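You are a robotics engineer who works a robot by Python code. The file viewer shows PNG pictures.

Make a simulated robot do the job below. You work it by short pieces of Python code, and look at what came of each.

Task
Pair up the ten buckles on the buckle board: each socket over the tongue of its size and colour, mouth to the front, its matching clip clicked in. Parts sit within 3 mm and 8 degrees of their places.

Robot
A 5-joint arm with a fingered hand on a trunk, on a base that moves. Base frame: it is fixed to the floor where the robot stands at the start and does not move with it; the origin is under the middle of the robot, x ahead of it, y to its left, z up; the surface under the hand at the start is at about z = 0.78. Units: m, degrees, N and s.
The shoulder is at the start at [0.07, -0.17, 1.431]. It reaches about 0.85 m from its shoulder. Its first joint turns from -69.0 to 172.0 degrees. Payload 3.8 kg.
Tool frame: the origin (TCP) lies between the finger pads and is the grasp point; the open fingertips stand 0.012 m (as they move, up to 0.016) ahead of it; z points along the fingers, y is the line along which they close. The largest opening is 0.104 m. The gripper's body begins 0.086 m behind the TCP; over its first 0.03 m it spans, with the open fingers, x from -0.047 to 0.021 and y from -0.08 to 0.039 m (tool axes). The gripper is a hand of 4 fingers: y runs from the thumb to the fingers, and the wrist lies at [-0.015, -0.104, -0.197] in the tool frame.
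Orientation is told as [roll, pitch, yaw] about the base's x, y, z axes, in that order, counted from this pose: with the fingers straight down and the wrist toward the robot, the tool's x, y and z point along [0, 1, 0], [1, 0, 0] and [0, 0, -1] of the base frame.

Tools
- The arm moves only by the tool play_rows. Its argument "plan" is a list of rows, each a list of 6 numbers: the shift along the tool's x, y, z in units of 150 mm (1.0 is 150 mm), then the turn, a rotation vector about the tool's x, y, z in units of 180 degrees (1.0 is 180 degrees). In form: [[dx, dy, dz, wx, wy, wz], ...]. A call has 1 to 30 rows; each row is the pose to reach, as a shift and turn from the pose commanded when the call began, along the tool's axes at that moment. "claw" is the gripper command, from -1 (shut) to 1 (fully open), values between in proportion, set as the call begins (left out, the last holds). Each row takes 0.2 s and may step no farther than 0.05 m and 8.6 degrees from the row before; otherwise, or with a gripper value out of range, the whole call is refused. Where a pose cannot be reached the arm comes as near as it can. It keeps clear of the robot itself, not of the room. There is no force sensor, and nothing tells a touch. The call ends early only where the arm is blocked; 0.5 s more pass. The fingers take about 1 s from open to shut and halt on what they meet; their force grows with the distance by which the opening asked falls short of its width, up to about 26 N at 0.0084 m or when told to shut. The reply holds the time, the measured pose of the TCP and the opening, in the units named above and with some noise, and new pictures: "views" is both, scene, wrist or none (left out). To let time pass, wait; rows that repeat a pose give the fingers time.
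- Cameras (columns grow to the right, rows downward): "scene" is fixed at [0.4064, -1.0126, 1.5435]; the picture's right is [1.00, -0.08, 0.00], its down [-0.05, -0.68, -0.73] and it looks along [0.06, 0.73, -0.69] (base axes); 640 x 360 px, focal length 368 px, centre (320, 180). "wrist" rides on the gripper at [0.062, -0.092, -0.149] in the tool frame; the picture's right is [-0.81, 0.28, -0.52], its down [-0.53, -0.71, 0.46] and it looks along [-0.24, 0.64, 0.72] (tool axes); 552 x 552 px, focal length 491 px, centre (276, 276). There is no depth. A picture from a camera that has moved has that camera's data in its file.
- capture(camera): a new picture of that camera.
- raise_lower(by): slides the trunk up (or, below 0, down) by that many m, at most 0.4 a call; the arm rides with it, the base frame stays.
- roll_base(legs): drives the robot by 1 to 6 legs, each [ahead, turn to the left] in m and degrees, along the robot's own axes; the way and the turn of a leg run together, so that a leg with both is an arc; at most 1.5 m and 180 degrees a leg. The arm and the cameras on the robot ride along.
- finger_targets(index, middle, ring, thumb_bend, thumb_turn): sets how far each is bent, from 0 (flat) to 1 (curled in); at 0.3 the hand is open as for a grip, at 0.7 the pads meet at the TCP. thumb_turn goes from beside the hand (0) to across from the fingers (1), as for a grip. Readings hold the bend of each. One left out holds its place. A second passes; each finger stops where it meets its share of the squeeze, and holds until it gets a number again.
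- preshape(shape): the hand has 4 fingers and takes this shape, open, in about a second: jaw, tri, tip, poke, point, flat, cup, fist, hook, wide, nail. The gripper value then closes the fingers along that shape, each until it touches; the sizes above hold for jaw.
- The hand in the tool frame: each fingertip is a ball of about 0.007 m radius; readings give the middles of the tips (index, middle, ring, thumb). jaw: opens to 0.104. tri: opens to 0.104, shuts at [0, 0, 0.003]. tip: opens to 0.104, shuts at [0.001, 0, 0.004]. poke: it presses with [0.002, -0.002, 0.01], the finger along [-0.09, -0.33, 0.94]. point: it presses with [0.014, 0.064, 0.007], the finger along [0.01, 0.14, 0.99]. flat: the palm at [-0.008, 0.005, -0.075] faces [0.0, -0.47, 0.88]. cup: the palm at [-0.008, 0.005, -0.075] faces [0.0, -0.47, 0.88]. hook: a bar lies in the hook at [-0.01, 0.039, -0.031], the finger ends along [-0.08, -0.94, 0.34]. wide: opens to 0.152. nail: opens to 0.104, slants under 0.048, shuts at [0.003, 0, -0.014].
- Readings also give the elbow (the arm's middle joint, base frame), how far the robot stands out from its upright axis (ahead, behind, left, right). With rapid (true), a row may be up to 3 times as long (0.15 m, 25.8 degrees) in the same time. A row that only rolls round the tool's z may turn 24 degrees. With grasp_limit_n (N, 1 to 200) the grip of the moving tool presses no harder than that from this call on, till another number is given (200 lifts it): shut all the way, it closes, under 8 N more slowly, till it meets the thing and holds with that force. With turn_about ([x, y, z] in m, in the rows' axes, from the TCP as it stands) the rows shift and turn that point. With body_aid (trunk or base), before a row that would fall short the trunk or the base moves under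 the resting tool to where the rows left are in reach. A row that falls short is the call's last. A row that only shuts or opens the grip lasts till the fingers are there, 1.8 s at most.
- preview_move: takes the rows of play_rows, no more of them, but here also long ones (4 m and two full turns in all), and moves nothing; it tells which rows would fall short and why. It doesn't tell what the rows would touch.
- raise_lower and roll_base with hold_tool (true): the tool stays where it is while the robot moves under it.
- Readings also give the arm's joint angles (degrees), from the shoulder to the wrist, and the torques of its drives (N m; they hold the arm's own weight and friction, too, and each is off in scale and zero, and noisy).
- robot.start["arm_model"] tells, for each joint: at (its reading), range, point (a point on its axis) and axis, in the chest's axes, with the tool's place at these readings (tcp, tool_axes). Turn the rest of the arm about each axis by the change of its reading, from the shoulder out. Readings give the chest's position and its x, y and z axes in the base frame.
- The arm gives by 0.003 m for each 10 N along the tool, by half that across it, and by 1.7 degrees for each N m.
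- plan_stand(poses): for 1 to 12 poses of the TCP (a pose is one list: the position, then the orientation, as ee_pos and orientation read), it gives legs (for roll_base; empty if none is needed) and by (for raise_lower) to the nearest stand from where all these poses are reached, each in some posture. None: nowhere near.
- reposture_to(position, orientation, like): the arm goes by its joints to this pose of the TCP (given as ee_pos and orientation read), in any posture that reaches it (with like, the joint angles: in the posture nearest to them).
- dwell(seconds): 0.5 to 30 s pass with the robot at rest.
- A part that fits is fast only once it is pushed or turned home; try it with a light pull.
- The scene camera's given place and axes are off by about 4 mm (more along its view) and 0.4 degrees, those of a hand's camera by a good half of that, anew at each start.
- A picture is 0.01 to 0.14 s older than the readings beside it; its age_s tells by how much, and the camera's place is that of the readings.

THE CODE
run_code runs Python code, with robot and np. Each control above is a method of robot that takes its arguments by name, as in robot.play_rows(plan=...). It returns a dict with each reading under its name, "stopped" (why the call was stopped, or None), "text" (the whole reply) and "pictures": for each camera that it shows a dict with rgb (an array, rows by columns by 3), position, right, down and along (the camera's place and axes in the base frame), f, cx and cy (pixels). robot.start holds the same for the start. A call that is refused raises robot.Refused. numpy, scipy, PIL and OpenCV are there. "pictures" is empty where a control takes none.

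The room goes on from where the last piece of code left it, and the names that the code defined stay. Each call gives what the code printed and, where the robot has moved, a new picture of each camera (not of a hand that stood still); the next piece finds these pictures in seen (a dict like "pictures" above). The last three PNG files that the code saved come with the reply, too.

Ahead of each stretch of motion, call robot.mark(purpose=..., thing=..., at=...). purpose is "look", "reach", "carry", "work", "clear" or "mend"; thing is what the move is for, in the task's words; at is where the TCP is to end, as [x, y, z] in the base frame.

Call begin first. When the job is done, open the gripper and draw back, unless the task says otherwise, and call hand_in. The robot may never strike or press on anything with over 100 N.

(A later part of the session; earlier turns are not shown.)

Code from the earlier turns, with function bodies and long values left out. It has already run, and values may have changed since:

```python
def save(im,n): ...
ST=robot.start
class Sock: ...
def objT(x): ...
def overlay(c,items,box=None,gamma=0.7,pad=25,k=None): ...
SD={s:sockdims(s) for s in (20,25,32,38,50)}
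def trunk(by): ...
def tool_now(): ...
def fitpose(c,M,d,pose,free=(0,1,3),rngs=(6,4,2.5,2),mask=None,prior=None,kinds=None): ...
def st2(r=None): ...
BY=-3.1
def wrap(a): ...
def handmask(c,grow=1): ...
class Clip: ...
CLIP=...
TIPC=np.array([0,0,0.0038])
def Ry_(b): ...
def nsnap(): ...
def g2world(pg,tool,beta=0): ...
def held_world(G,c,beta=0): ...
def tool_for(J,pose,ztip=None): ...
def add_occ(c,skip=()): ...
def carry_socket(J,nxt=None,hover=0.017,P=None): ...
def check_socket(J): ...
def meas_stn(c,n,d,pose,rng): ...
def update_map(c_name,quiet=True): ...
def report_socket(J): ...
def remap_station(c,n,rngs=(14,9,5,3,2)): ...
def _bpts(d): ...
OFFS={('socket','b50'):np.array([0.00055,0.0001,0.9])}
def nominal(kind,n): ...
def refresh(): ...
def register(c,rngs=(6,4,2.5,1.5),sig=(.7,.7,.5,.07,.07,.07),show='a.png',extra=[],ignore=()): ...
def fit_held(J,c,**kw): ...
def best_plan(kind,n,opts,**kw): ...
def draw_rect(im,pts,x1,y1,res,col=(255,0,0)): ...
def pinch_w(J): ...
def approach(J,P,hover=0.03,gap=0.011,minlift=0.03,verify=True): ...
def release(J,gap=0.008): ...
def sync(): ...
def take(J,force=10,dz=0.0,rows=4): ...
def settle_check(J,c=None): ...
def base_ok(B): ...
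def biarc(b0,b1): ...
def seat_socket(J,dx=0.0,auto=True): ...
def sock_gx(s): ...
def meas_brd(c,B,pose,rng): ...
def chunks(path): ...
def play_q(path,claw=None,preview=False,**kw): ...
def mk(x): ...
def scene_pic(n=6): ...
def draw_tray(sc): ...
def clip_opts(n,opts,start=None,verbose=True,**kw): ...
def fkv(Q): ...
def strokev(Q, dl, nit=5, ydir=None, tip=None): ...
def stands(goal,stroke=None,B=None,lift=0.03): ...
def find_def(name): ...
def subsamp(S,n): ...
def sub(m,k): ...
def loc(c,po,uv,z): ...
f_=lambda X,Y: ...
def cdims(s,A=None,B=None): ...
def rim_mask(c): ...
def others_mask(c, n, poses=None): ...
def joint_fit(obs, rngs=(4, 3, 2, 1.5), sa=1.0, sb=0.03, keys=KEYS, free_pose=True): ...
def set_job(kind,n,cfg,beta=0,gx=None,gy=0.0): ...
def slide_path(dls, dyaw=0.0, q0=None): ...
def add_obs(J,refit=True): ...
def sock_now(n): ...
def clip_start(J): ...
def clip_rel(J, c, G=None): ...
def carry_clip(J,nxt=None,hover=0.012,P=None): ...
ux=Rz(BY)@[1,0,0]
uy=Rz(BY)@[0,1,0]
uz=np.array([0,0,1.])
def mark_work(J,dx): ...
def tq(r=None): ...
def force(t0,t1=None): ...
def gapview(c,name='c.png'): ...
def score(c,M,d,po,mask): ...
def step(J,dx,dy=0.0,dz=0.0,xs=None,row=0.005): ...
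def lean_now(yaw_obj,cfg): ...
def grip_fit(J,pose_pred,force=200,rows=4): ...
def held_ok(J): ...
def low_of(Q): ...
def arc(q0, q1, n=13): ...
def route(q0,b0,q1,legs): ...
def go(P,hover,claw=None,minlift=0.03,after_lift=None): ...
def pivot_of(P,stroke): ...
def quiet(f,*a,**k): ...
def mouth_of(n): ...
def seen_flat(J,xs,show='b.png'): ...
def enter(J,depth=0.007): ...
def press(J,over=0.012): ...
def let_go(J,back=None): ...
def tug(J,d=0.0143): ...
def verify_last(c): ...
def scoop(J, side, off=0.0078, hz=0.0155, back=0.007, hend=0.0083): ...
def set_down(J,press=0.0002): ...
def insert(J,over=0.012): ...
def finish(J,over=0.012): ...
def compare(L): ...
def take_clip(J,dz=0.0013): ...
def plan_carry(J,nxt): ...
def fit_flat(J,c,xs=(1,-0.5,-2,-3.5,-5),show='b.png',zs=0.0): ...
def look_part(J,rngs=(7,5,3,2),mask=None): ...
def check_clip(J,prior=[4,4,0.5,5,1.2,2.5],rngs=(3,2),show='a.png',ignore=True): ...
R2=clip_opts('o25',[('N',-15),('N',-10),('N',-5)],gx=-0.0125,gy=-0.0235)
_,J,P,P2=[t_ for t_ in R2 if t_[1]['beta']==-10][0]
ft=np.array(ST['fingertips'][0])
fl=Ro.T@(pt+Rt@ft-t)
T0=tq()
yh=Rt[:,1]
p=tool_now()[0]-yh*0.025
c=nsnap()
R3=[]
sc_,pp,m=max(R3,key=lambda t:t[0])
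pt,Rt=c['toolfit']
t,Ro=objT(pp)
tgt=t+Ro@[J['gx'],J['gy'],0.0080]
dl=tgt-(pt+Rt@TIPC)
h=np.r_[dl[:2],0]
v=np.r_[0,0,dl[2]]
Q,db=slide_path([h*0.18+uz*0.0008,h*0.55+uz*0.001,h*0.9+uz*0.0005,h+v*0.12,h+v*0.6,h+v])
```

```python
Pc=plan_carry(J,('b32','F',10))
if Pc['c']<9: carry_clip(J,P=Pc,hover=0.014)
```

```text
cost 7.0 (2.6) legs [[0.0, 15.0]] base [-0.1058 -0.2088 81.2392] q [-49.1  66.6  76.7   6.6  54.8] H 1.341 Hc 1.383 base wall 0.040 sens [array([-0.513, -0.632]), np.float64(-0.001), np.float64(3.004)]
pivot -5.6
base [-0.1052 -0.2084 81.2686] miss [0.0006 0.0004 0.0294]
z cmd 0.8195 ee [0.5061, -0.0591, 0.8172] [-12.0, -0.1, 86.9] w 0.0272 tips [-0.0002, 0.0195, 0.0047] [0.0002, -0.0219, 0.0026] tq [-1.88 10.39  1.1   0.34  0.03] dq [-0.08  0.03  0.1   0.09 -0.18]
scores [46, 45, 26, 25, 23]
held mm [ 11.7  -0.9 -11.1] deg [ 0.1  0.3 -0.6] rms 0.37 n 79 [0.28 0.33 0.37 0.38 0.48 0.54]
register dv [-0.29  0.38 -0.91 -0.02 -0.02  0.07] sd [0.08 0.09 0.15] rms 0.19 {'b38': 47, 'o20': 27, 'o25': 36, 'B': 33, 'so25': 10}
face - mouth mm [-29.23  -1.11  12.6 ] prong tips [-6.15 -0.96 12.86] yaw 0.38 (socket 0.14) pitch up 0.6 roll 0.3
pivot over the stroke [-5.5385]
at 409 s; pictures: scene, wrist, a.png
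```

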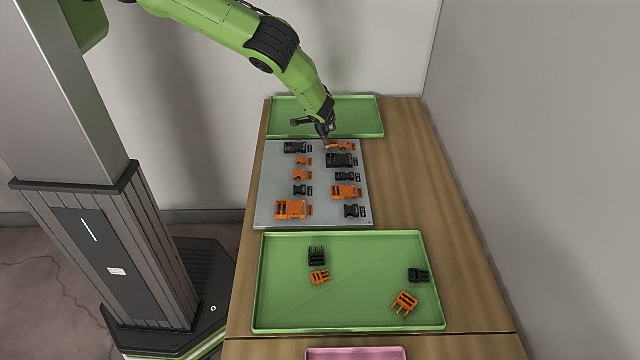

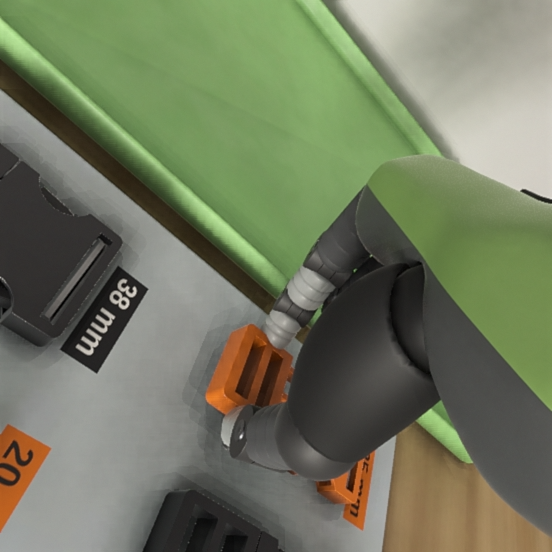

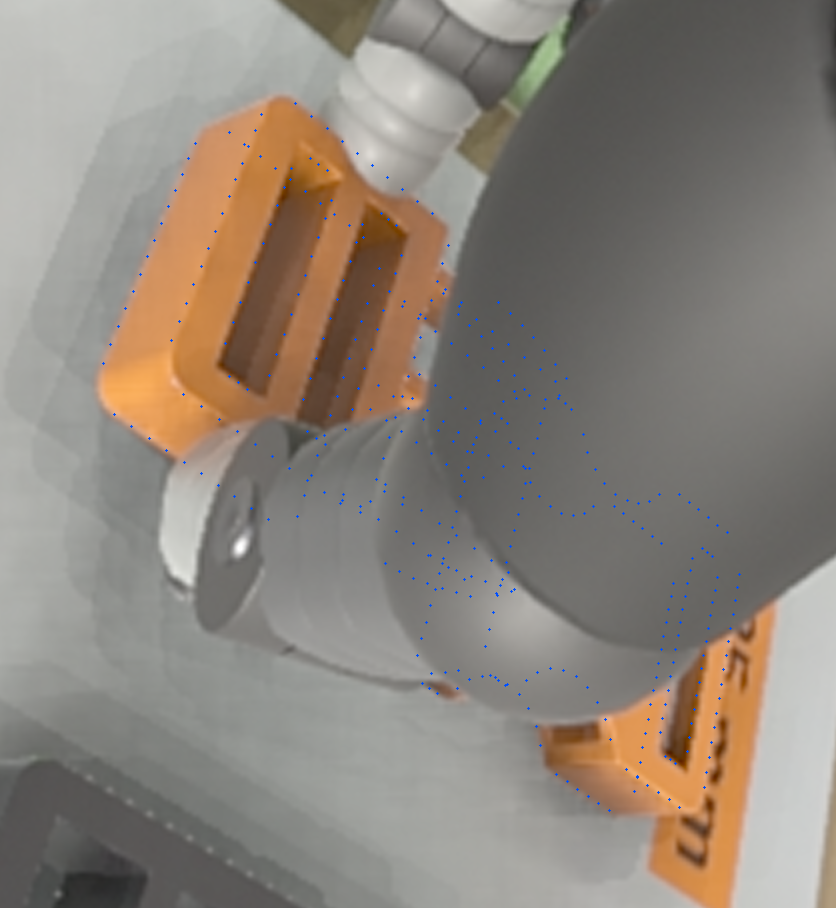

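```python
print(insert(J))
```

```text
aim: shift mm [  0.0479   0.8411 -12.5367] yaw -0.27 tilt [-0. -0.]
z cmd 0.8069 ee [0.5054, -0.0594, 0.805] [-12.0, -0.1, 86.9] w 0.027 tips [-0.0002, 0.0195, 0.0047] [0.0002, -0.0219, 0.0026] tq [-1.52 10.37  0.89  0.36  0.  ] dq [-0.08  0.03  0.1   0.09 -0.18]
scores [47, 46, 45, 26, 24]
held mm [ 12.1  -0.5 -11.4] deg [ 0.7  0.6 -1.3] rms 0.38 n 80 [0.29 0.33 0.37 0.38 0.53 0.56]
register dv [-0.13 -0.04 -0.9  -0.01 -0.01  0.04] sd [0.08 0.09 0.14] rms 0.21 {'b38': 48, 'o20': 35, 'o25': 39, 'B': 34}
face - mouth mm [-28.82  -1.42  -0.53] prong tips [-5.75 -1.06 -0.01] yaw 0.90 (socket 0.14) pitch up 1.3 roll 0.6
enter: gap 5.7 dy 1.2 dz 0.0 dyaw 0.0
force [-2.  -3.7  7.9] ee [0.519, -0.059, 0.8053]
clip - home mm [-15.4   -0.49   0.17] yaw -0.6 tilt [ 0.7 -2.5] rms 0.32 n 77 scores [42, 42, 42, 16, 29, 30]
entered True
pressed: force [15.8  2.4 -0.9] pivot -5.0 ee [0.5401, -0.0593, 0.8052] tips [0.0024, 0.0187, 0.0037] [0.0026, -0.0215, 0.0025]
clip - home mm [1.42 0.93 0.02] yaw -1.0 tilt [ 1.3 -0.4] rms 0.33 n 87 scores [53, 53, 19, 31, 33, 27, 27]
pulled 15.6: force [-3.8  3.  -3.9] ee [0.5338, -0.0611, 0.805]
clip - home mm [ 0.43 -0.31  0.06] yaw 3.6 tilt [-1.5 -0.5] rms 0.30 n 81 scores [53, 52, 34, 21, 25, 21, 28]
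eased: force [4.9 1.8 0.6]
z cmd 0.8068 ee [0.5382, -0.0596, 0.8056] [-17.8, 0.0, 86.9] w 0.0409 tips [0.0, 0.0281, 0.0044] [0.001, -0.0274, 0.0028] tq [-1.62 11.96  1.07  0.33  0.05] dq [-0.2   0.14  0.06  0.21 -0.02]
clip - home mm [ 0.36 -0.5  -0.06] yaw 0.8 tilt [ 0.6 -0.3] rms 0.34 n 116 scores [76, 76, 75, 33, 38]
True
at 416 s; pictures: scene, wrist, a.png, b.png
```

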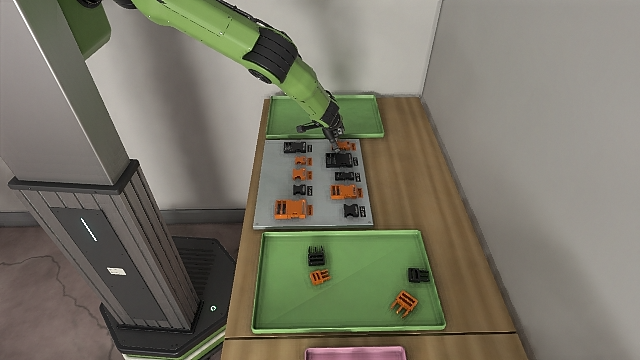

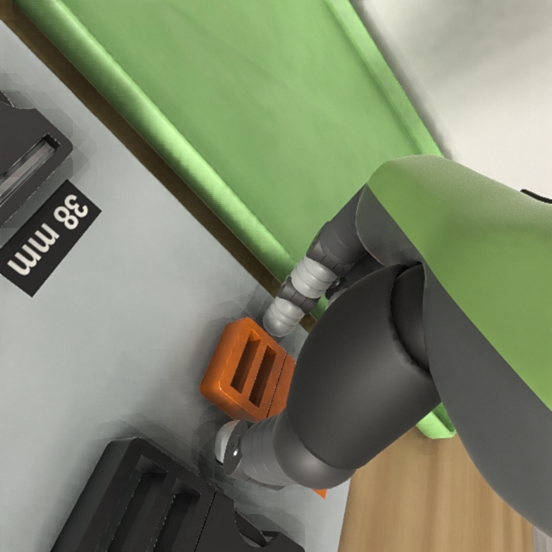

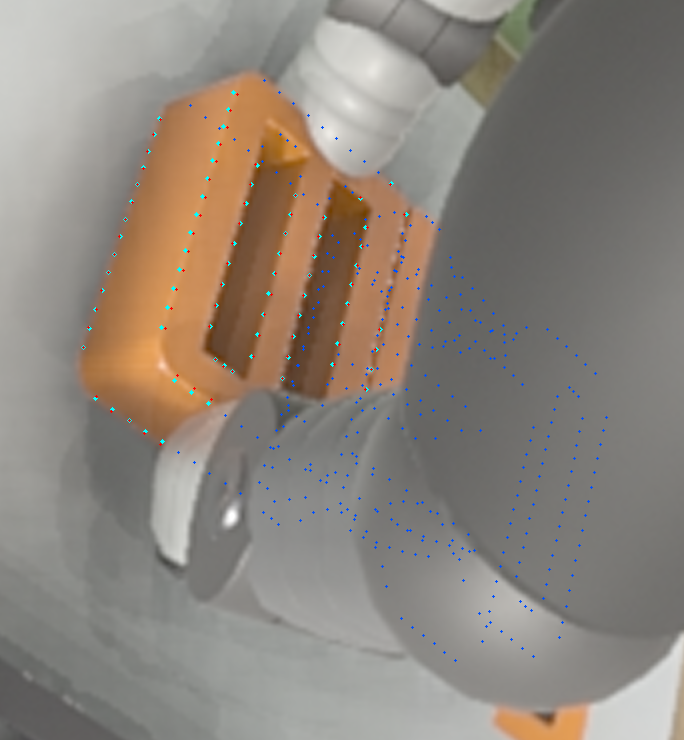

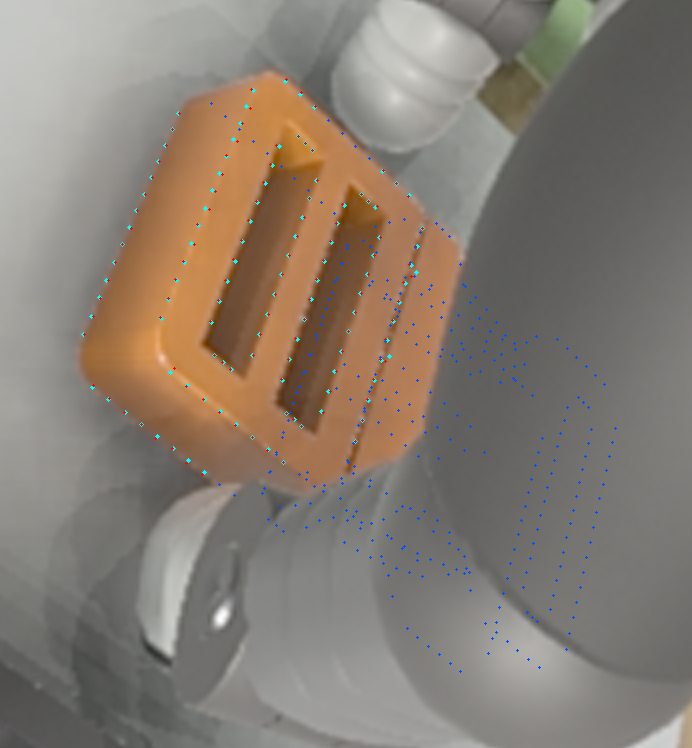

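```python
R_=compare([('b32',[('F',5),('F',10),('F',15),('F',20)]),('o32',[('N',20),('N',25),('N',30)]),('b25',[('N',-20),('N',-30)])])
```

```text
b32 F 10 total 8.5 | legs [[0.08, 0.0], [-0.01, -43.17]] base [-0.1  -0.13 38.06] q [-45.  59.  65.   7.  95.] H 1.36/1.40 | legs [] base [-0.1  -0.13 38.06] q [ -1.  34.  77. -93. 130.] H 1.36 pivot -3.7
b32 F 5 total 8.6 | legs [[0.0, -12.5], [0.02, -28.26]] base [-0.09 -0.19 40.47] q [-42.  54.  73.  -8.  88.] H 1.39/1.43 | legs [] base [-0.09 -0.19 40.47] q [   3.   32.   78. -102.  128.] H 1.35 pivot -4.8
b32 F 15 total 8.7 | legs [[0.05, -7.5], [0.0, -27.96]] base [-0.09 -0.16 45.78] q [-38.  49.  46.  21.  92.] H 1.41/1.45 | legs [] base [-0.09 -0.16 45.78] q [ -8.  34.  71. -83. 143.] H 1.41 pivot -0.5
b32 F 20 total 9.7 | legs [[0.03, -27.5], [-0.04, -1.26]] base [-0.12 -0.22 52.47] q [-32.  44.  36.  27.  94.] H 1.42/1.47 | legs [] base [-0.12 -0.22 52.47] q [ -8.  35.  73. -86. 151.] H 1.39 pivot -0.1
o32 N 30 total 11.4 | legs [[-0.08, -12.5], [-0.01, -3.13]] base [-0.13 -0.3  65.6 ] q [-41.  58.  26.   7. 161.] H 1.29/1.38 | legs [] base [-0.13 -0.3  65.6 ] q [-58.  91.  90.  36.  91.] H 1.23 pivot -4.1
o32 N 25 total 13.3 | legs [[-0.14, -20.0], [0.14, -4.02]] base [-0.08 -0.22 57.21] q [-48.  62.  37.   3. 159.] H 1.28/1.38 | legs [] base [-0.08 -0.22 57.21] q [-63.  91. 102.  24.  79.] H 1.25 pivot -2.9
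o32 N 20 total 13.9 | legs [[-0.06, -22.5], [0.14, -0.64]] base [-0.05 -0.15 58.09] q [-56.  62.  27.  15. 162.] H 1.24/1.38 | legs [[-0.14, 0.0]] base [-0.13 -0.26 58.09] q [-58.  96. 100.  22.  83.] H 1.24 pivot -4.1
b25 N -20 total 14.6 | legs [[-0.13, 32.5], [-0.0, -49.56]] base [-0.09 -0.34 64.17] q [-47.  73.  25.  60.  48.] H 1.20/1.38 | legs [[0.0, 0.0], [0.0, 0.0]] base [-0.09 -0.34 64.17] q [-48.  49. 117. -29.  19.] H 1.32 pivot -0.8
b25 N -30 total 14.6 | legs [[-0.13, 7.5], [0.02, -32.25]] base [-0.11 -0.32 56.49] q [-43.  77.  34.  50.  39.] H 1.18/1.38 | legs [[0.0, 0.0], [0.0, 0.0]] base [-0.11 -0.32 56.49] q [-41.  41. 115. -29.  -1.] H 1.32 pivot -1.7
at 416 s; pictures: none, as the robot has not moved
```

```python
_,J,P,P2=[t_ for t_ in R_ if t_[1]['n']=='b32' and t_[1]['beta']==15][0]
c=approach(J,P,minlift=0.03,gap=0.012)
```

```text
CHECK orange 25 mm clip clip - home mm [-0.04 -0.52 -0.04] yaw 1.4 tilt [1.6 0.2] rms 0.21 n 147 scores [86, 86, 86, 45, 45]
base [-0.0931 -0.1554 46.021 ] miss [0.0008 0.0004 0.2455]
z cmd 0.8266 ee [0.4366, -0.4963, 0.8249] [14.9, 0.2, -0.8] w 0.0512 tips [-0.0001, 0.0325, 0.0043] [0.0001, -0.0347, 0.0031] tq [-4.53 11.78  0.33  0.36  0.  ] dq [ 0.01 -0.07 -0.03 -0.25  0.07]
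fit [ 0.4392 -0.4824  0.7858 89.1552] moved mm [-0.3687 -0.1699] deg -0.3 rms 0.45 n 141 [90, 37, 89, 89, 37, 90, 90, 27, 90]
at 424 s; pictures: scene, wrist, c.png, a.png
```

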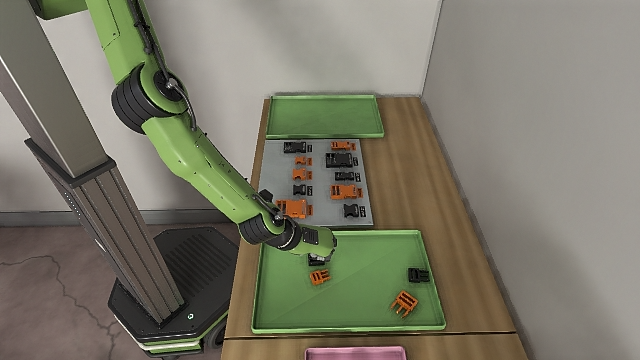

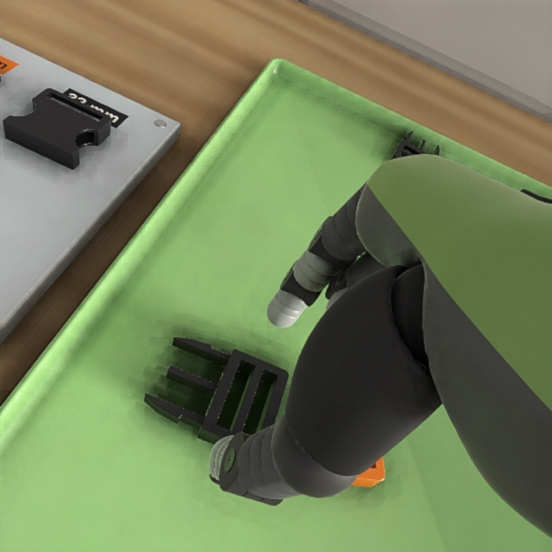

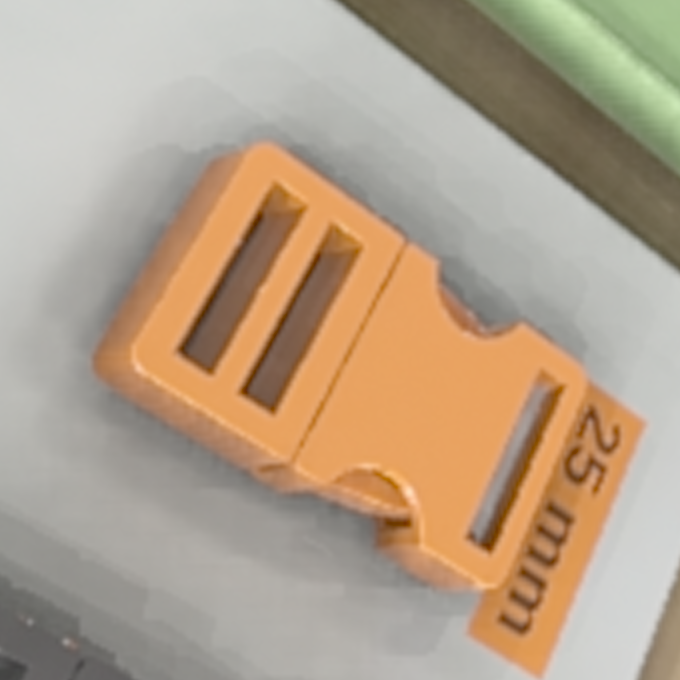

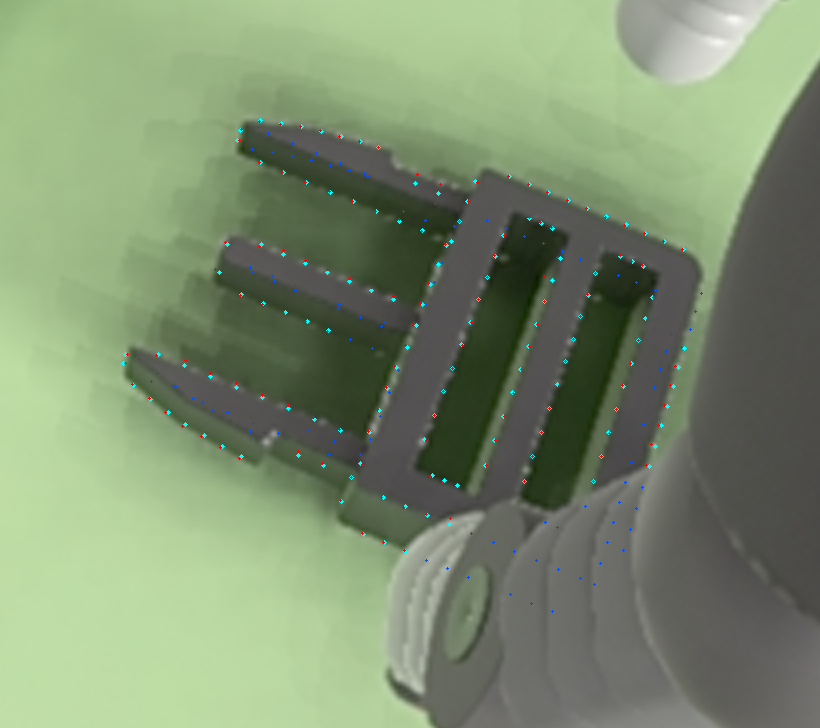

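```python
print(J['n'] if 'n' in J else list(J.keys()))
take_clip(J,0.0015)
print(held_ok(J))
```

```text
b32
aim: shift mm [  1.7399   0.8795 -27.1704] yaw -0.01 tilt [ 0.0854 -0.1266]
z cmd 0.7994 ee [0.4399, -0.4947, 0.7971] [14.9, 0.1, -0.7] w 0.0512 tips [-0.0001, 0.0325, 0.0043] [0.0001, -0.0347, 0.0031] tq [-4.66 12.12  0.17  0.37 -0.01] dq [-0.05  0.09 -0.04 -0.13  0.2 ]
z cmd 0.7994 ee [0.4399, -0.4946, 0.7967] [14.9, 0.1, -0.8] w 0.0304 tips [-0.0006, 0.0232, 0.0037] [0.0001, -0.0247, 0.0031] tq [-5.   12.41  0.55  0.41  0.04] dq [-0.05 -0.01 -0.04 -0.13  0.2 ]
expected [-12.6   0.  -11.8] [180.   -0.1  -0.1]
scores [65, 40, 34, 30, 25, 22]
held mm [-12.7  -0.7 -11.7] deg [179.8  -0.3   0.6] rms 0.42 n 106 [0.07 0.15 0.24 0.2  0.32 0.39]
held True
True
at 427 s; pictures: scene, wrist, b.png
```

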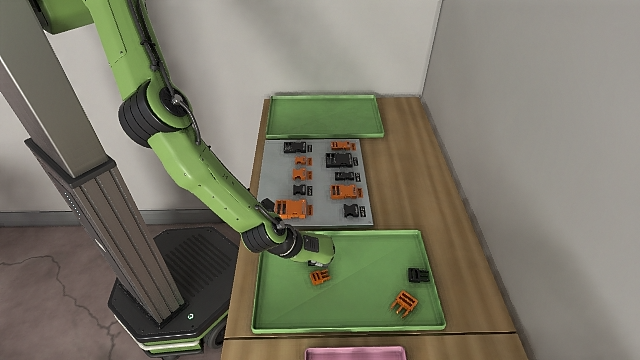

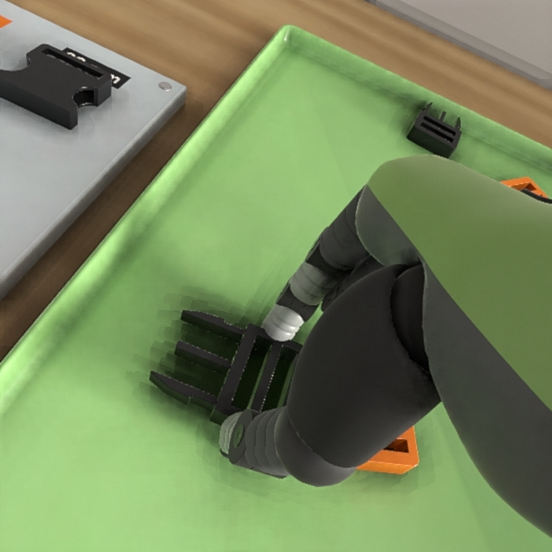

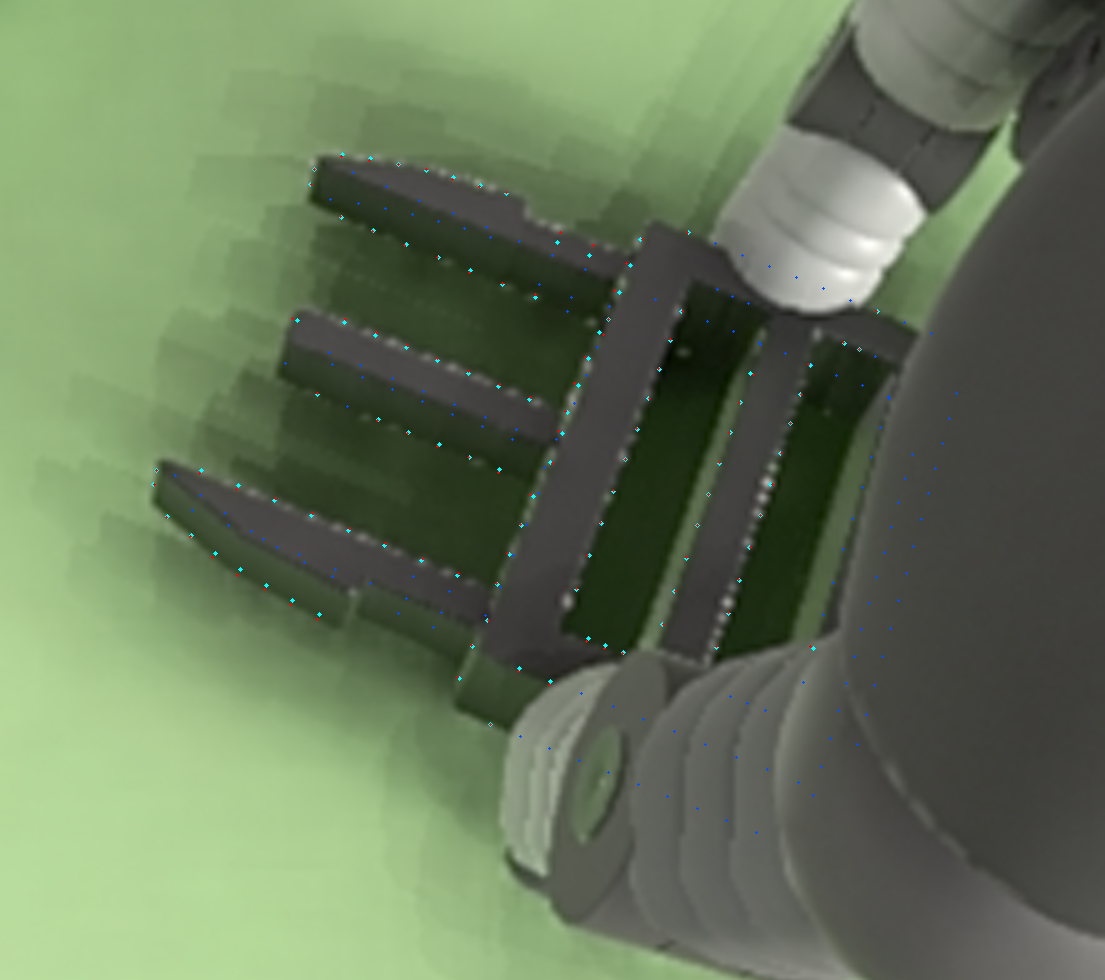

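```python
import inspect
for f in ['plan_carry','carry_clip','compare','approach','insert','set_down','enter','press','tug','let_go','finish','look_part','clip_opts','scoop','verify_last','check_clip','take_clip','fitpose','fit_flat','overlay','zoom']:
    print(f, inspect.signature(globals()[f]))
print({k:CLIP[k] for k in ['o20','o32','b25','b32']})
print(OFFS)
Pc=plan_carry(J,('o20','F',0))
print({k:(v if not hasattr(v,'shape') or np.size(v)<10 else np.shape(v)) for k,v in Pc.items()} if isinstance(Pc,dict) else type(Pc))
```

```text
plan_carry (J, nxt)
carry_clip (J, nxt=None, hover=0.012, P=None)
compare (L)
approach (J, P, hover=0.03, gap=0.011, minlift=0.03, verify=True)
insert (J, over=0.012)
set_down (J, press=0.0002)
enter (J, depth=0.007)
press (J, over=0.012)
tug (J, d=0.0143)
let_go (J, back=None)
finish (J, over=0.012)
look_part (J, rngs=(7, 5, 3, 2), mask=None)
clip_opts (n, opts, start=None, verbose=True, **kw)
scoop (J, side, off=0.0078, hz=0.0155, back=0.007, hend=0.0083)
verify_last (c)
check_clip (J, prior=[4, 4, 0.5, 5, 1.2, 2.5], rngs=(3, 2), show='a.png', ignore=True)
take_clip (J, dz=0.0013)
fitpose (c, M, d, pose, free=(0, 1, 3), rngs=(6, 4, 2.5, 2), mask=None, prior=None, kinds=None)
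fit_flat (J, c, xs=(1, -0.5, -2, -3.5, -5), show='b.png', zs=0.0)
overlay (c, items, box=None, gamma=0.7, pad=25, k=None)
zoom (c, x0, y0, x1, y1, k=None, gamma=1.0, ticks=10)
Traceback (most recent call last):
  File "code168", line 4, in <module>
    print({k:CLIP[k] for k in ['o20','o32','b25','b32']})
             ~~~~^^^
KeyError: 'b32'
at 427 s; pictures: none, as the robot has not moved
```

```python
print(CLIP)
print(OFFS)
Pc=plan_carry(J,('o20','F',0))
print({k:(v if np.size(v)<10 else np.shape(v)) for k,v in Pc.items() if not isinstance(v,(list,dict))} if isinstance(Pc,dict) else type(Pc))
```

```text
{'b25': array([ 0.6793, -0.5583,  0.7858, -8.9737]), 'o20': array([ 0.4475, -0.5434,  0.7858, 15.7934]), 'o32': array([   0.6213,   -0.6257,    0.7858, -138.    ])}
{('socket', 'b50'): array([0.0006, 0.0001, 0.9   ]), ('socket', 'o25'): array([ 0.0004, -0.0003,  0.1444]), ('socket', 'b38'): array([-0.    ,  0.0002, -0.0878]), ('socket', 'b25'): array([ 0.0009, -0.0001,  0.8698]), ('socket', 'o20'): array([ 0.0004, -0.0003, -1.1041]), ('socket', 'o38'): array([-0.0003, -0.0002,  0.0416]), ('socket', 'b20'): array([0.0003, 0.0001, 1.1365]), ('socket', 'o50'): array([-0.0003, -0.0005,  0.25  ]), ('clip', 'b20'): array([ 0.0003, -0.0003,  0.0347]), ('clip', 'o50'): array([ 0.0004, -0.0004,  0.103 ]), ('clip', 'b38'): array([-0.    , -0.0013,  0.8697]), ('clip', 'b50'): array([0.0003, 0.0003, 0.1804]), ('clip', 'o38'): array([ 0.0003, -0.0004,  0.2777]), ('clip', 'o25'): array([-0.    , -0.0005,  1.4029])}
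cost 6.0 (2.3) legs [] base [-0.0944 -0.1557 46.048 ] q [ -8.   34.2  70.2 -82.4 142.9] H 1.412 Hc 1.452 base wall -0.159 sens [array([-0.033, -0.921]), np.float64(-0.002), np.float64(6.207)]
pivot -0.6
Traceback (most recent call last):
  File "code169", line 4, in <module>
    print({k:(v if np.size(v)<10 else np.shape(v)) for k,v in Pc.items() if not isinstance(v,(list,dict))} if isinstance(Pc,dict) else type(Pc))
                   ~~~~~~~^^^
ValueError: setting an array element with a sequence. The requested array has an inhomogeneous shape after 2 dimensions. The detected shape was (2, 3) + inhomogeneous part.
at 427 s; pictures: none, as the robot has not moved
```

```python
carry_clip(J,P=Pc,hover=0.014)
```

```text
z cmd 0.8195 ee [0.484, -0.3451, 0.8181] [15.3, 0.2, -93.0] w 0.0298 tips [-0.0014, 0.0232, 0.0044] [-0.0002, -0.0247, 0.0029] tq [ 2.7  11.22  3.76 -0.07  0.03] dq [-0.21  0.08  0.45 -0.04  0.2 ]
scores [57, 56, 55, 54, 50]
held mm [-12.2  -0.4 -12.4] deg [179.6  -1.7   2.1] rms 0.46 n 111 [0.09 0.21 0.35 0.23 0.31 0.54]
register dv [ 0.27 -0.72 -0.18  0.01  0.02  0.04] sd [0.11 0.12 0.23] rms 0.12 {'o50': 15, 'b32': 39, 'B': 7}
face - mouth mm [-30.91   0.69  12.66] prong tips [-4.35  0.62 11.8 ] yaw -0.15 (socket 0.00) pitch up -1.8 roll -1.6
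pivot over the stroke [-0.589]
at 433 s; pictures: scene, wrist, a.png
```

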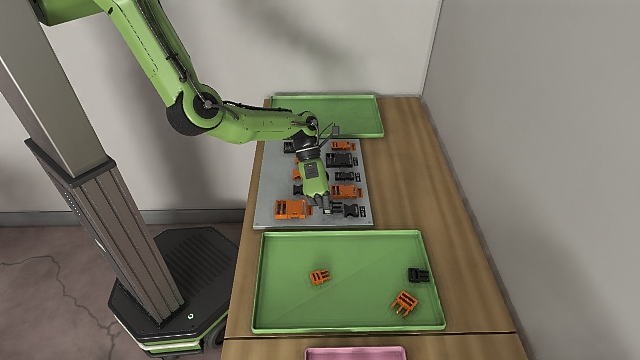

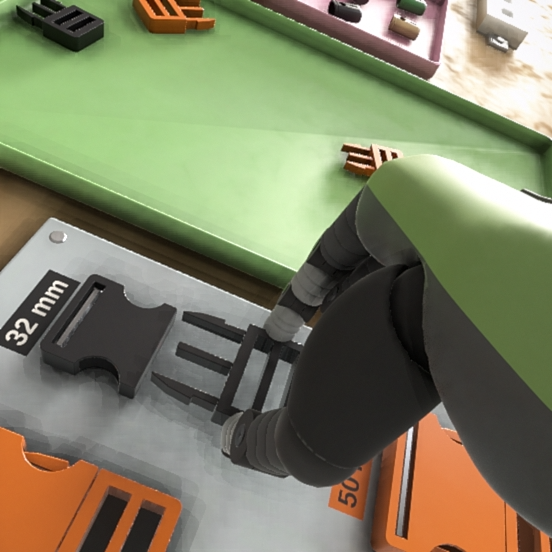

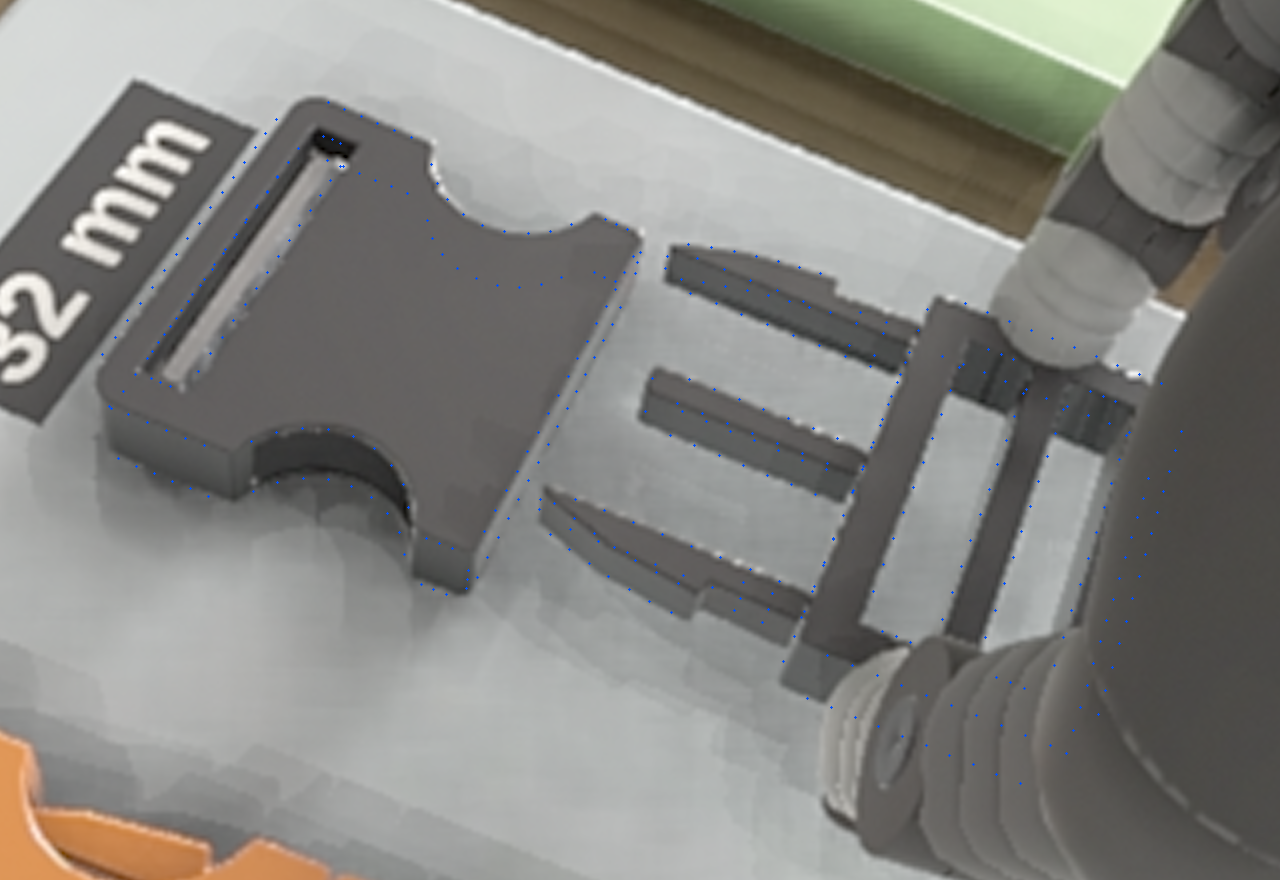

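```python
c=J['c']; n='b32'
def refit_sock(J,store=True):
    c=J['c']; n=J['n']; hm=handmask(c,2)|c['held']
    po0=np.array(sock_now(n),float)
    po,m=fitpose(c,Sock,SD[J['s']],po0,rngs=(4,3,2),mask=hm,kinds=[0,2])
    print('socket shift along/side mm',np.round([(po-po0)[:3]@ux*1e3,(po-po0)[:3]@uy*1e3],2),'yaw',round(wrap(po[3]-BY),2),'rms %.2f n %d'%(m['rms'],m['n']),m['sd'])
    save(overlay(c,[(Sock,SD[J['s']],po,m)],pad=25,k=6,gamma=0.6),'a.png')
    return po,po0
po,po0=refit_sock(J)
```

```text
socket shift along/side mm [ 0.47 -0.4 ] yaw -0.57 rms 0.58 n 94 [0.0608 0.0687 0.2112]
at 433 s; pictures: a.png
```

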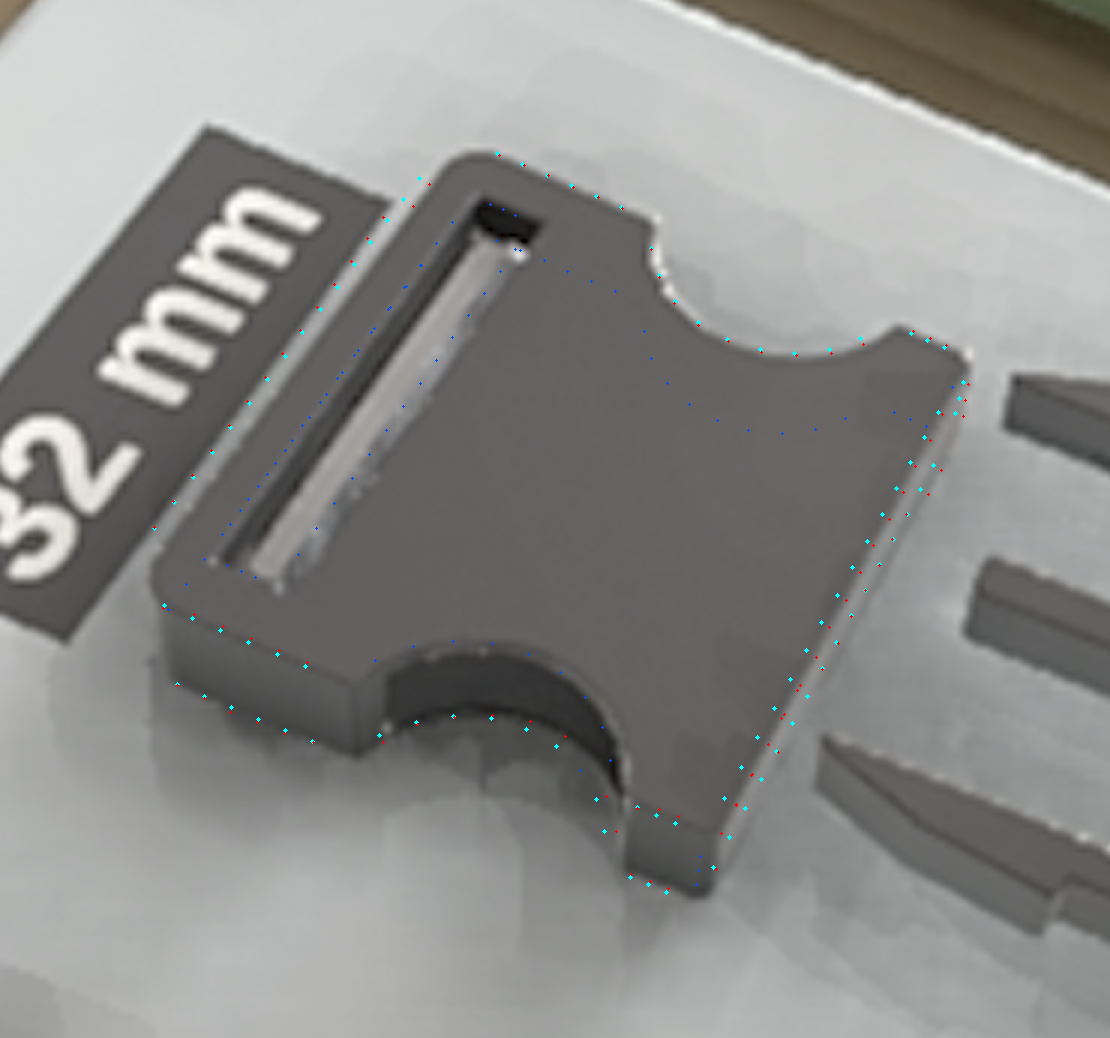

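```python
def refit_sock(J):
    c=J['c']; n=J['n']; hm=handmask(c,2)|c['held']; po0=nominal('socket',n); R_=[]
    for dx in (-0.001,-0.0005,0,0.0005):
        p=po0.copy(); p[:3]+=ux*dx
        po,m=fitpose(c,Sock,SD[J['s']],p,rngs=(2,1.5),mask=hm,kinds=[0,2])
        print(np.round([(po-po0)[:3]@ux*1e3,(po-po0)[:3]@uy*1e3],2),'yaw',round(wrap(po[3]-BY),2),'rms %.2f n %d'%(m['rms'],m['n'])); R_.append((m['rms']/np.sqrt(m['n']),po,m))
    _,po,m=min(R_,key=lambda t:t[0])
    save(overlay(c,[(Sock,SD[J['s']],po,m)],pad=25,k=6,gamma=0.6),'a.png')
    return np.array([(po-po0)[:3]@ux,(po-po0)[:3]@uy,wrap(po[3]-BY)])
off=refit_sock(J); print(off)
```

```text
[-0.42 -0.35] yaw -0.03 rms 0.30 n 91
[-0.42 -0.33] yaw -0.01 rms 0.33 n 92
[-0.41 -0.33] yaw -0.0 rms 0.33 n 92
[ 0.65 -0.34] yaw -0.19 rms 0.43 n 85
[-0.0004 -0.0004 -0.0326]
at 433 s; pictures: a.png
```

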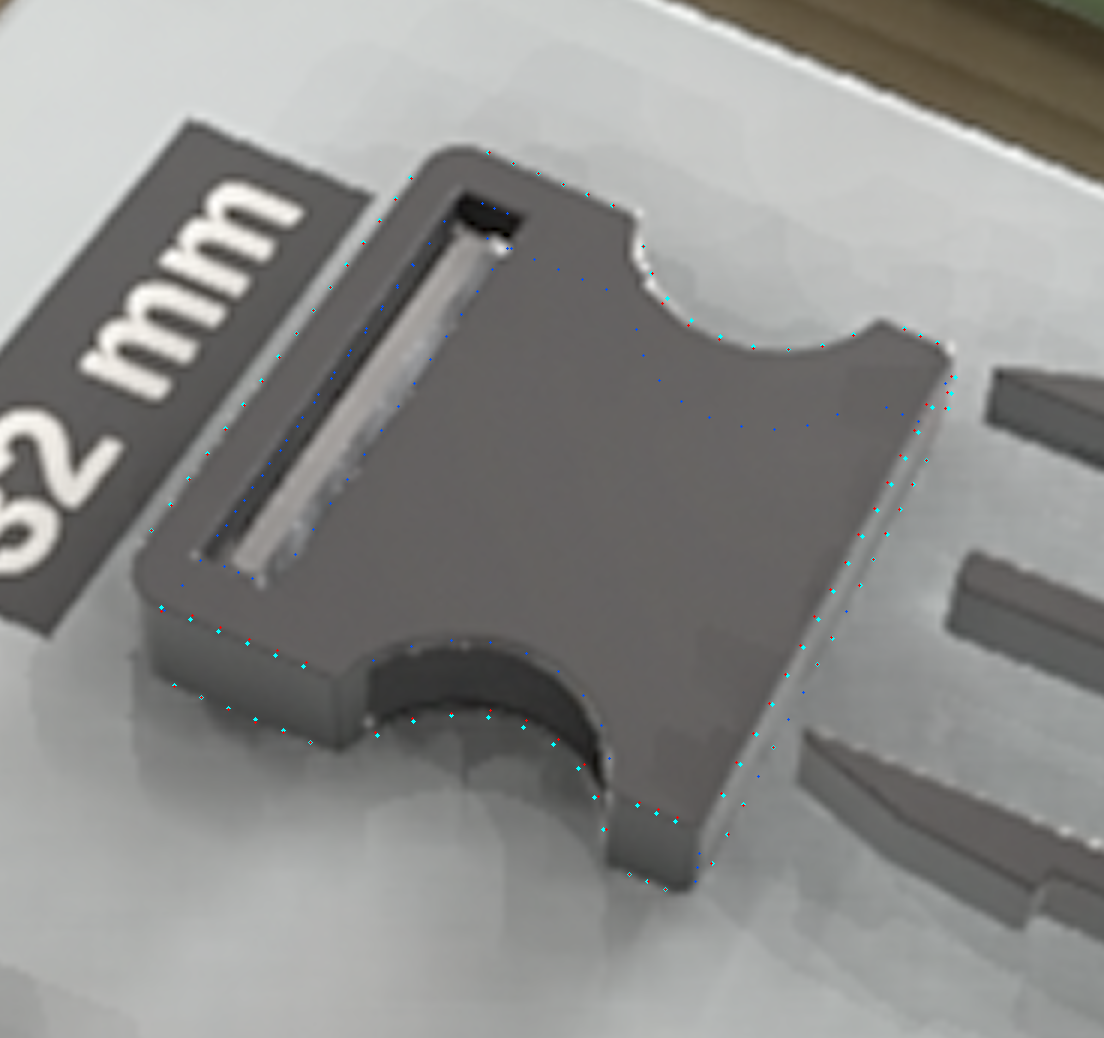

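```python
OFFS['socket','b32']=off; refresh(); c_b32hover=J['c']
print(insert(J))
```

```text
aim: shift mm [ -0.0648  -1.1382 -13.1968] yaw 0.01 tilt [-0.  0.]
z cmd 0.8063 ee [0.4841, -0.3439, 0.8064] [15.3, 0.2, -93.0] w 0.0298 tips [-0.0014, 0.0232, 0.0044] [-0.0004, -0.0247, 0.0035] tq [ 2.34 11.05  3.82 -0.13  0.04] dq [-0.31  0.08  0.55 -0.04  0.2 ]
scores [61, 60, 46, 42, 40]
held mm [-12.3  -0.6 -11.7] deg [179.2  -0.6   1.6] rms 0.54 n 113 [0.09 0.21 0.36 0.22 0.35 0.52]
register dv [ 0.23 -0.8  -0.43  0.01  0.03  0.05] sd [0.11 0.13 0.23] rms 0.14 {'o50': 14, 'b32': 38, 'B': 7}
face - mouth mm [-30.11   1.67   0.29] prong tips [-3.55  1.45 -0.34] yaw -0.47 (socket -0.03) pitch up -1.3 roll -0.4
enter: gap 3.5 dy -1.5 dz -0.5 dyaw 0.0
force [0.1 0.5 0. ] ee [0.4955, -0.3476, 0.8046]
clip - home mm [-20.15  -0.2   -0.03] yaw 0.2 tilt [-0.5  0.5] rms 0.49 n 96 scores [51, 56, 56, 32, 30, 29]
entered True
!! joints off [-0.7289 -0.2831  1.1118 -0.9779  0.3899]
pressed: force [16.3  2.  -5.7] pivot -1.0 ee [0.519, -0.3496, 0.8063] tips [-0.0003, 0.0242, 0.0043] [-0.0037, -0.0241, 0.0032]
clip - home mm [ 0.4  -0.27  0.04] yaw 1.0 tilt [-0.   0.6] rms 0.36 n 35 scores [30, 30, 8, 10, 12, 13, 10]
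pulled 15.9: force [-2.4 -0.4 -2.4] ee [0.5135, -0.3464, 0.8047]
clip - home mm [-0.74  0.38 -0.03] yaw -0.7 tilt [ 0.4 -0. ] rms 0.35 n 39 scores [31, 31, 31, 9, 10, 12, 10]
eased: force [ 3.2  1.1 -4. ]
z cmd 0.8059 ee [0.5179, -0.3482, 0.8038] [14.8, 0.2, -93.1] w 0.0495 tips [0.0002, 0.0308, 0.0036] [-0.0001, -0.0329, 0.0031] tq [ 3.08 12.12  3.89 -0.09  0.02] dq [-0.31 -0.04  0.57 -0.    0.29]
clip - home mm [-0.05 -0.43  0.11] yaw 0.4 tilt [0.1 0.1] rms 0.35 n 50 scores [37, 37, 11, 13, 11]
True
at 440 s; pictures: scene, wrist, a.png, b.png
```

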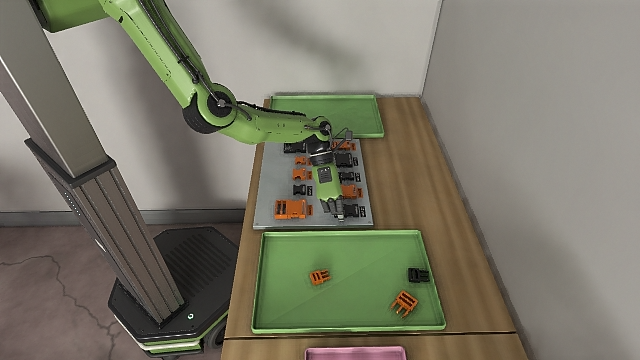

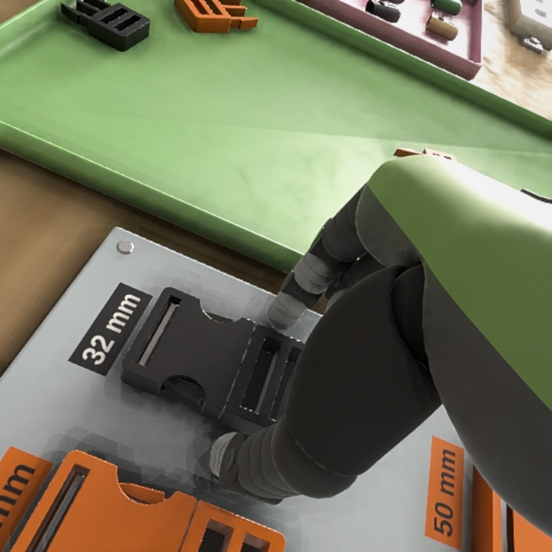

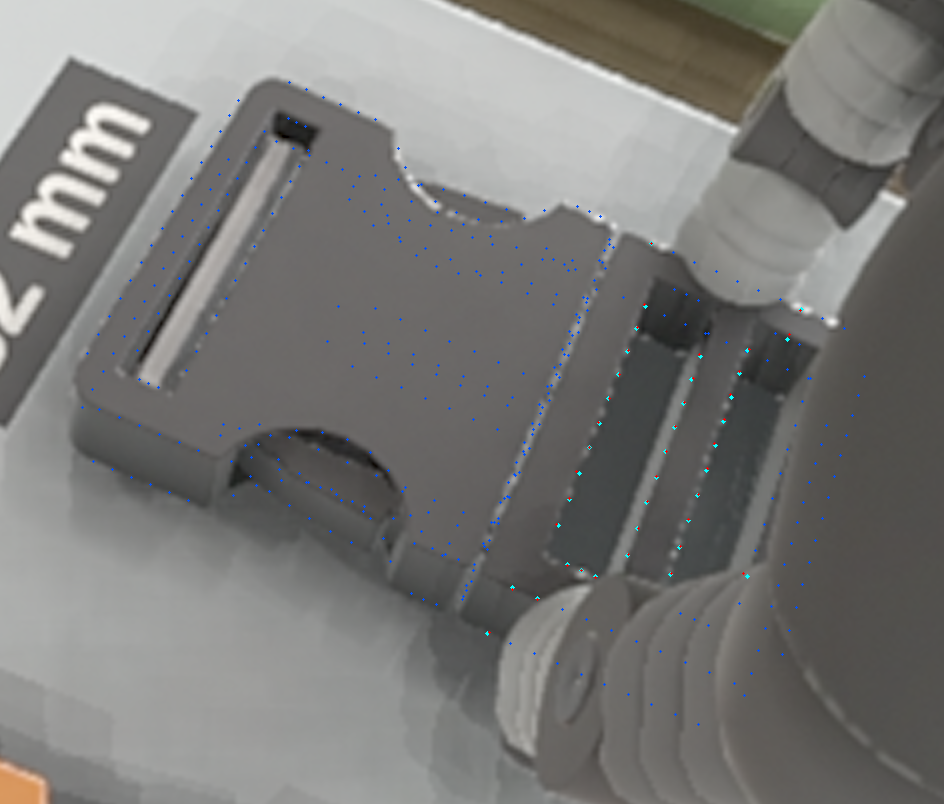

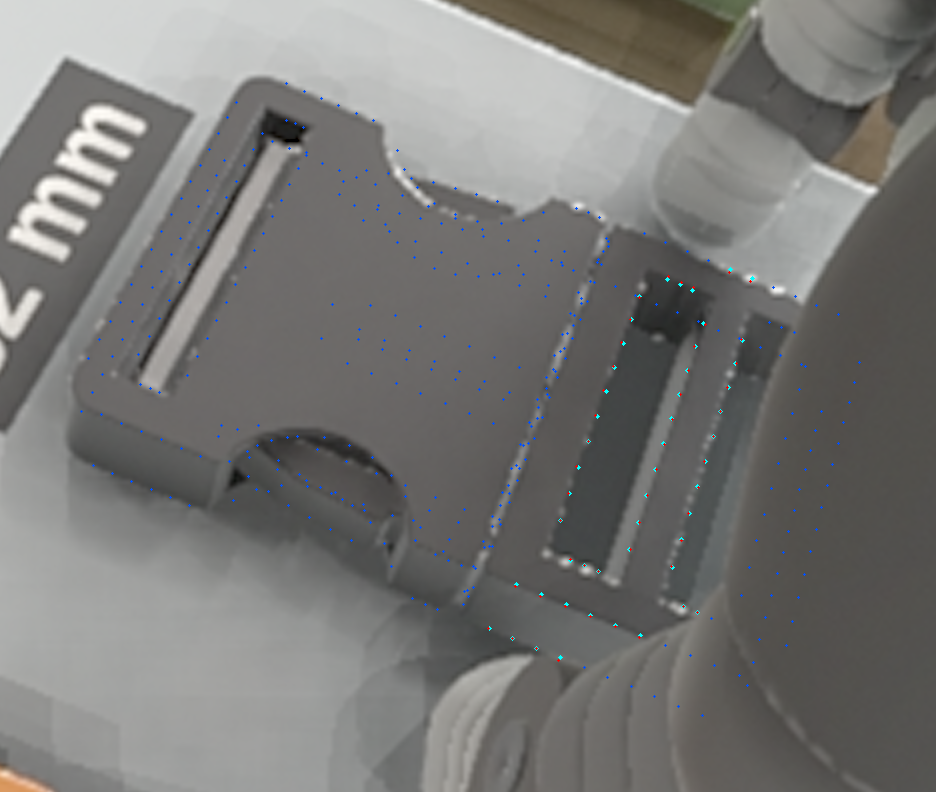

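```python
R_=compare([('o20',[('F',0),('F',-10),('F',10),('F',20),('N',-20),('N',0)])])
```

```text
o20 F 0 total 7.0 | legs [[-0.04, -12.5]] base [-0.13 -0.18 33.55] q [  4.  36.  40. -54. 102.] H 1.45/1.48 | legs [[0.0, 27.5]] base [-0.13 -0.18 61.05] q [  7.  20.  57. -97. 146.] H 1.45 pivot 0.5
o20 F 10 total 7.2 | legs [[-0.09, -12.5]] base [-0.16 -0.21 33.55] q [ -2.  38.  55. -56. 111.] H 1.41/1.45 | legs [[0.0, 32.5]] base [-0.16 -0.21 66.05] q [   4.   24.   69. -103.  154.] H 1.41 pivot 0.9
o20 F -10 total 7.8 | legs [[0.0, -17.5]] base [-0.09 -0.16 28.55] q [  5.  36.  46. -66.  91.] H 1.42/1.46 | legs [[-0.06, 27.5]] base [-0.14 -0.2  56.05] q [  18.   18.   49. -102.  135.] H 1.43 pivot -3.1
o20 F 20 total 8.9 | legs [] base [-0.09 -0.16 46.05] q [-39.  47.  64. -39. 153.] H 1.41/1.46 | legs [[-0.19, 7.5], [-0.0, 25.79]] base [-0.22 -0.3  79.34] q [ 12.  30.  46. -91. 164.] H 1.42 pivot -1.5
o20 N -20 total 13.9 | legs [[-0.01, 32.5], [-0.18, 0.64]] base [-0.13 -0.34 79.19] q [-50.  44.  19.  73.  11.] H 1.34/1.45 | legs [] base [-0.13 -0.34 79.19] q [-43.  60. 108. -31.  41.] H 1.31 pivot -0.6
o20 N 0 total 16.4 | legs [[-0.14, 10.0], [-0.01, -21.67]] base [-0.19 -0.27 34.38] q [-62. 110.  48.  79.  47.] H 1.10/1.45 | legs [[0.02, 12.5]] base [-0.18 -0.26 46.88] q [-42. 126. 112.   7.  96.] H 1.10 pivot -5.8
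at 440 s; pictures: none, as the robot has not moved
```

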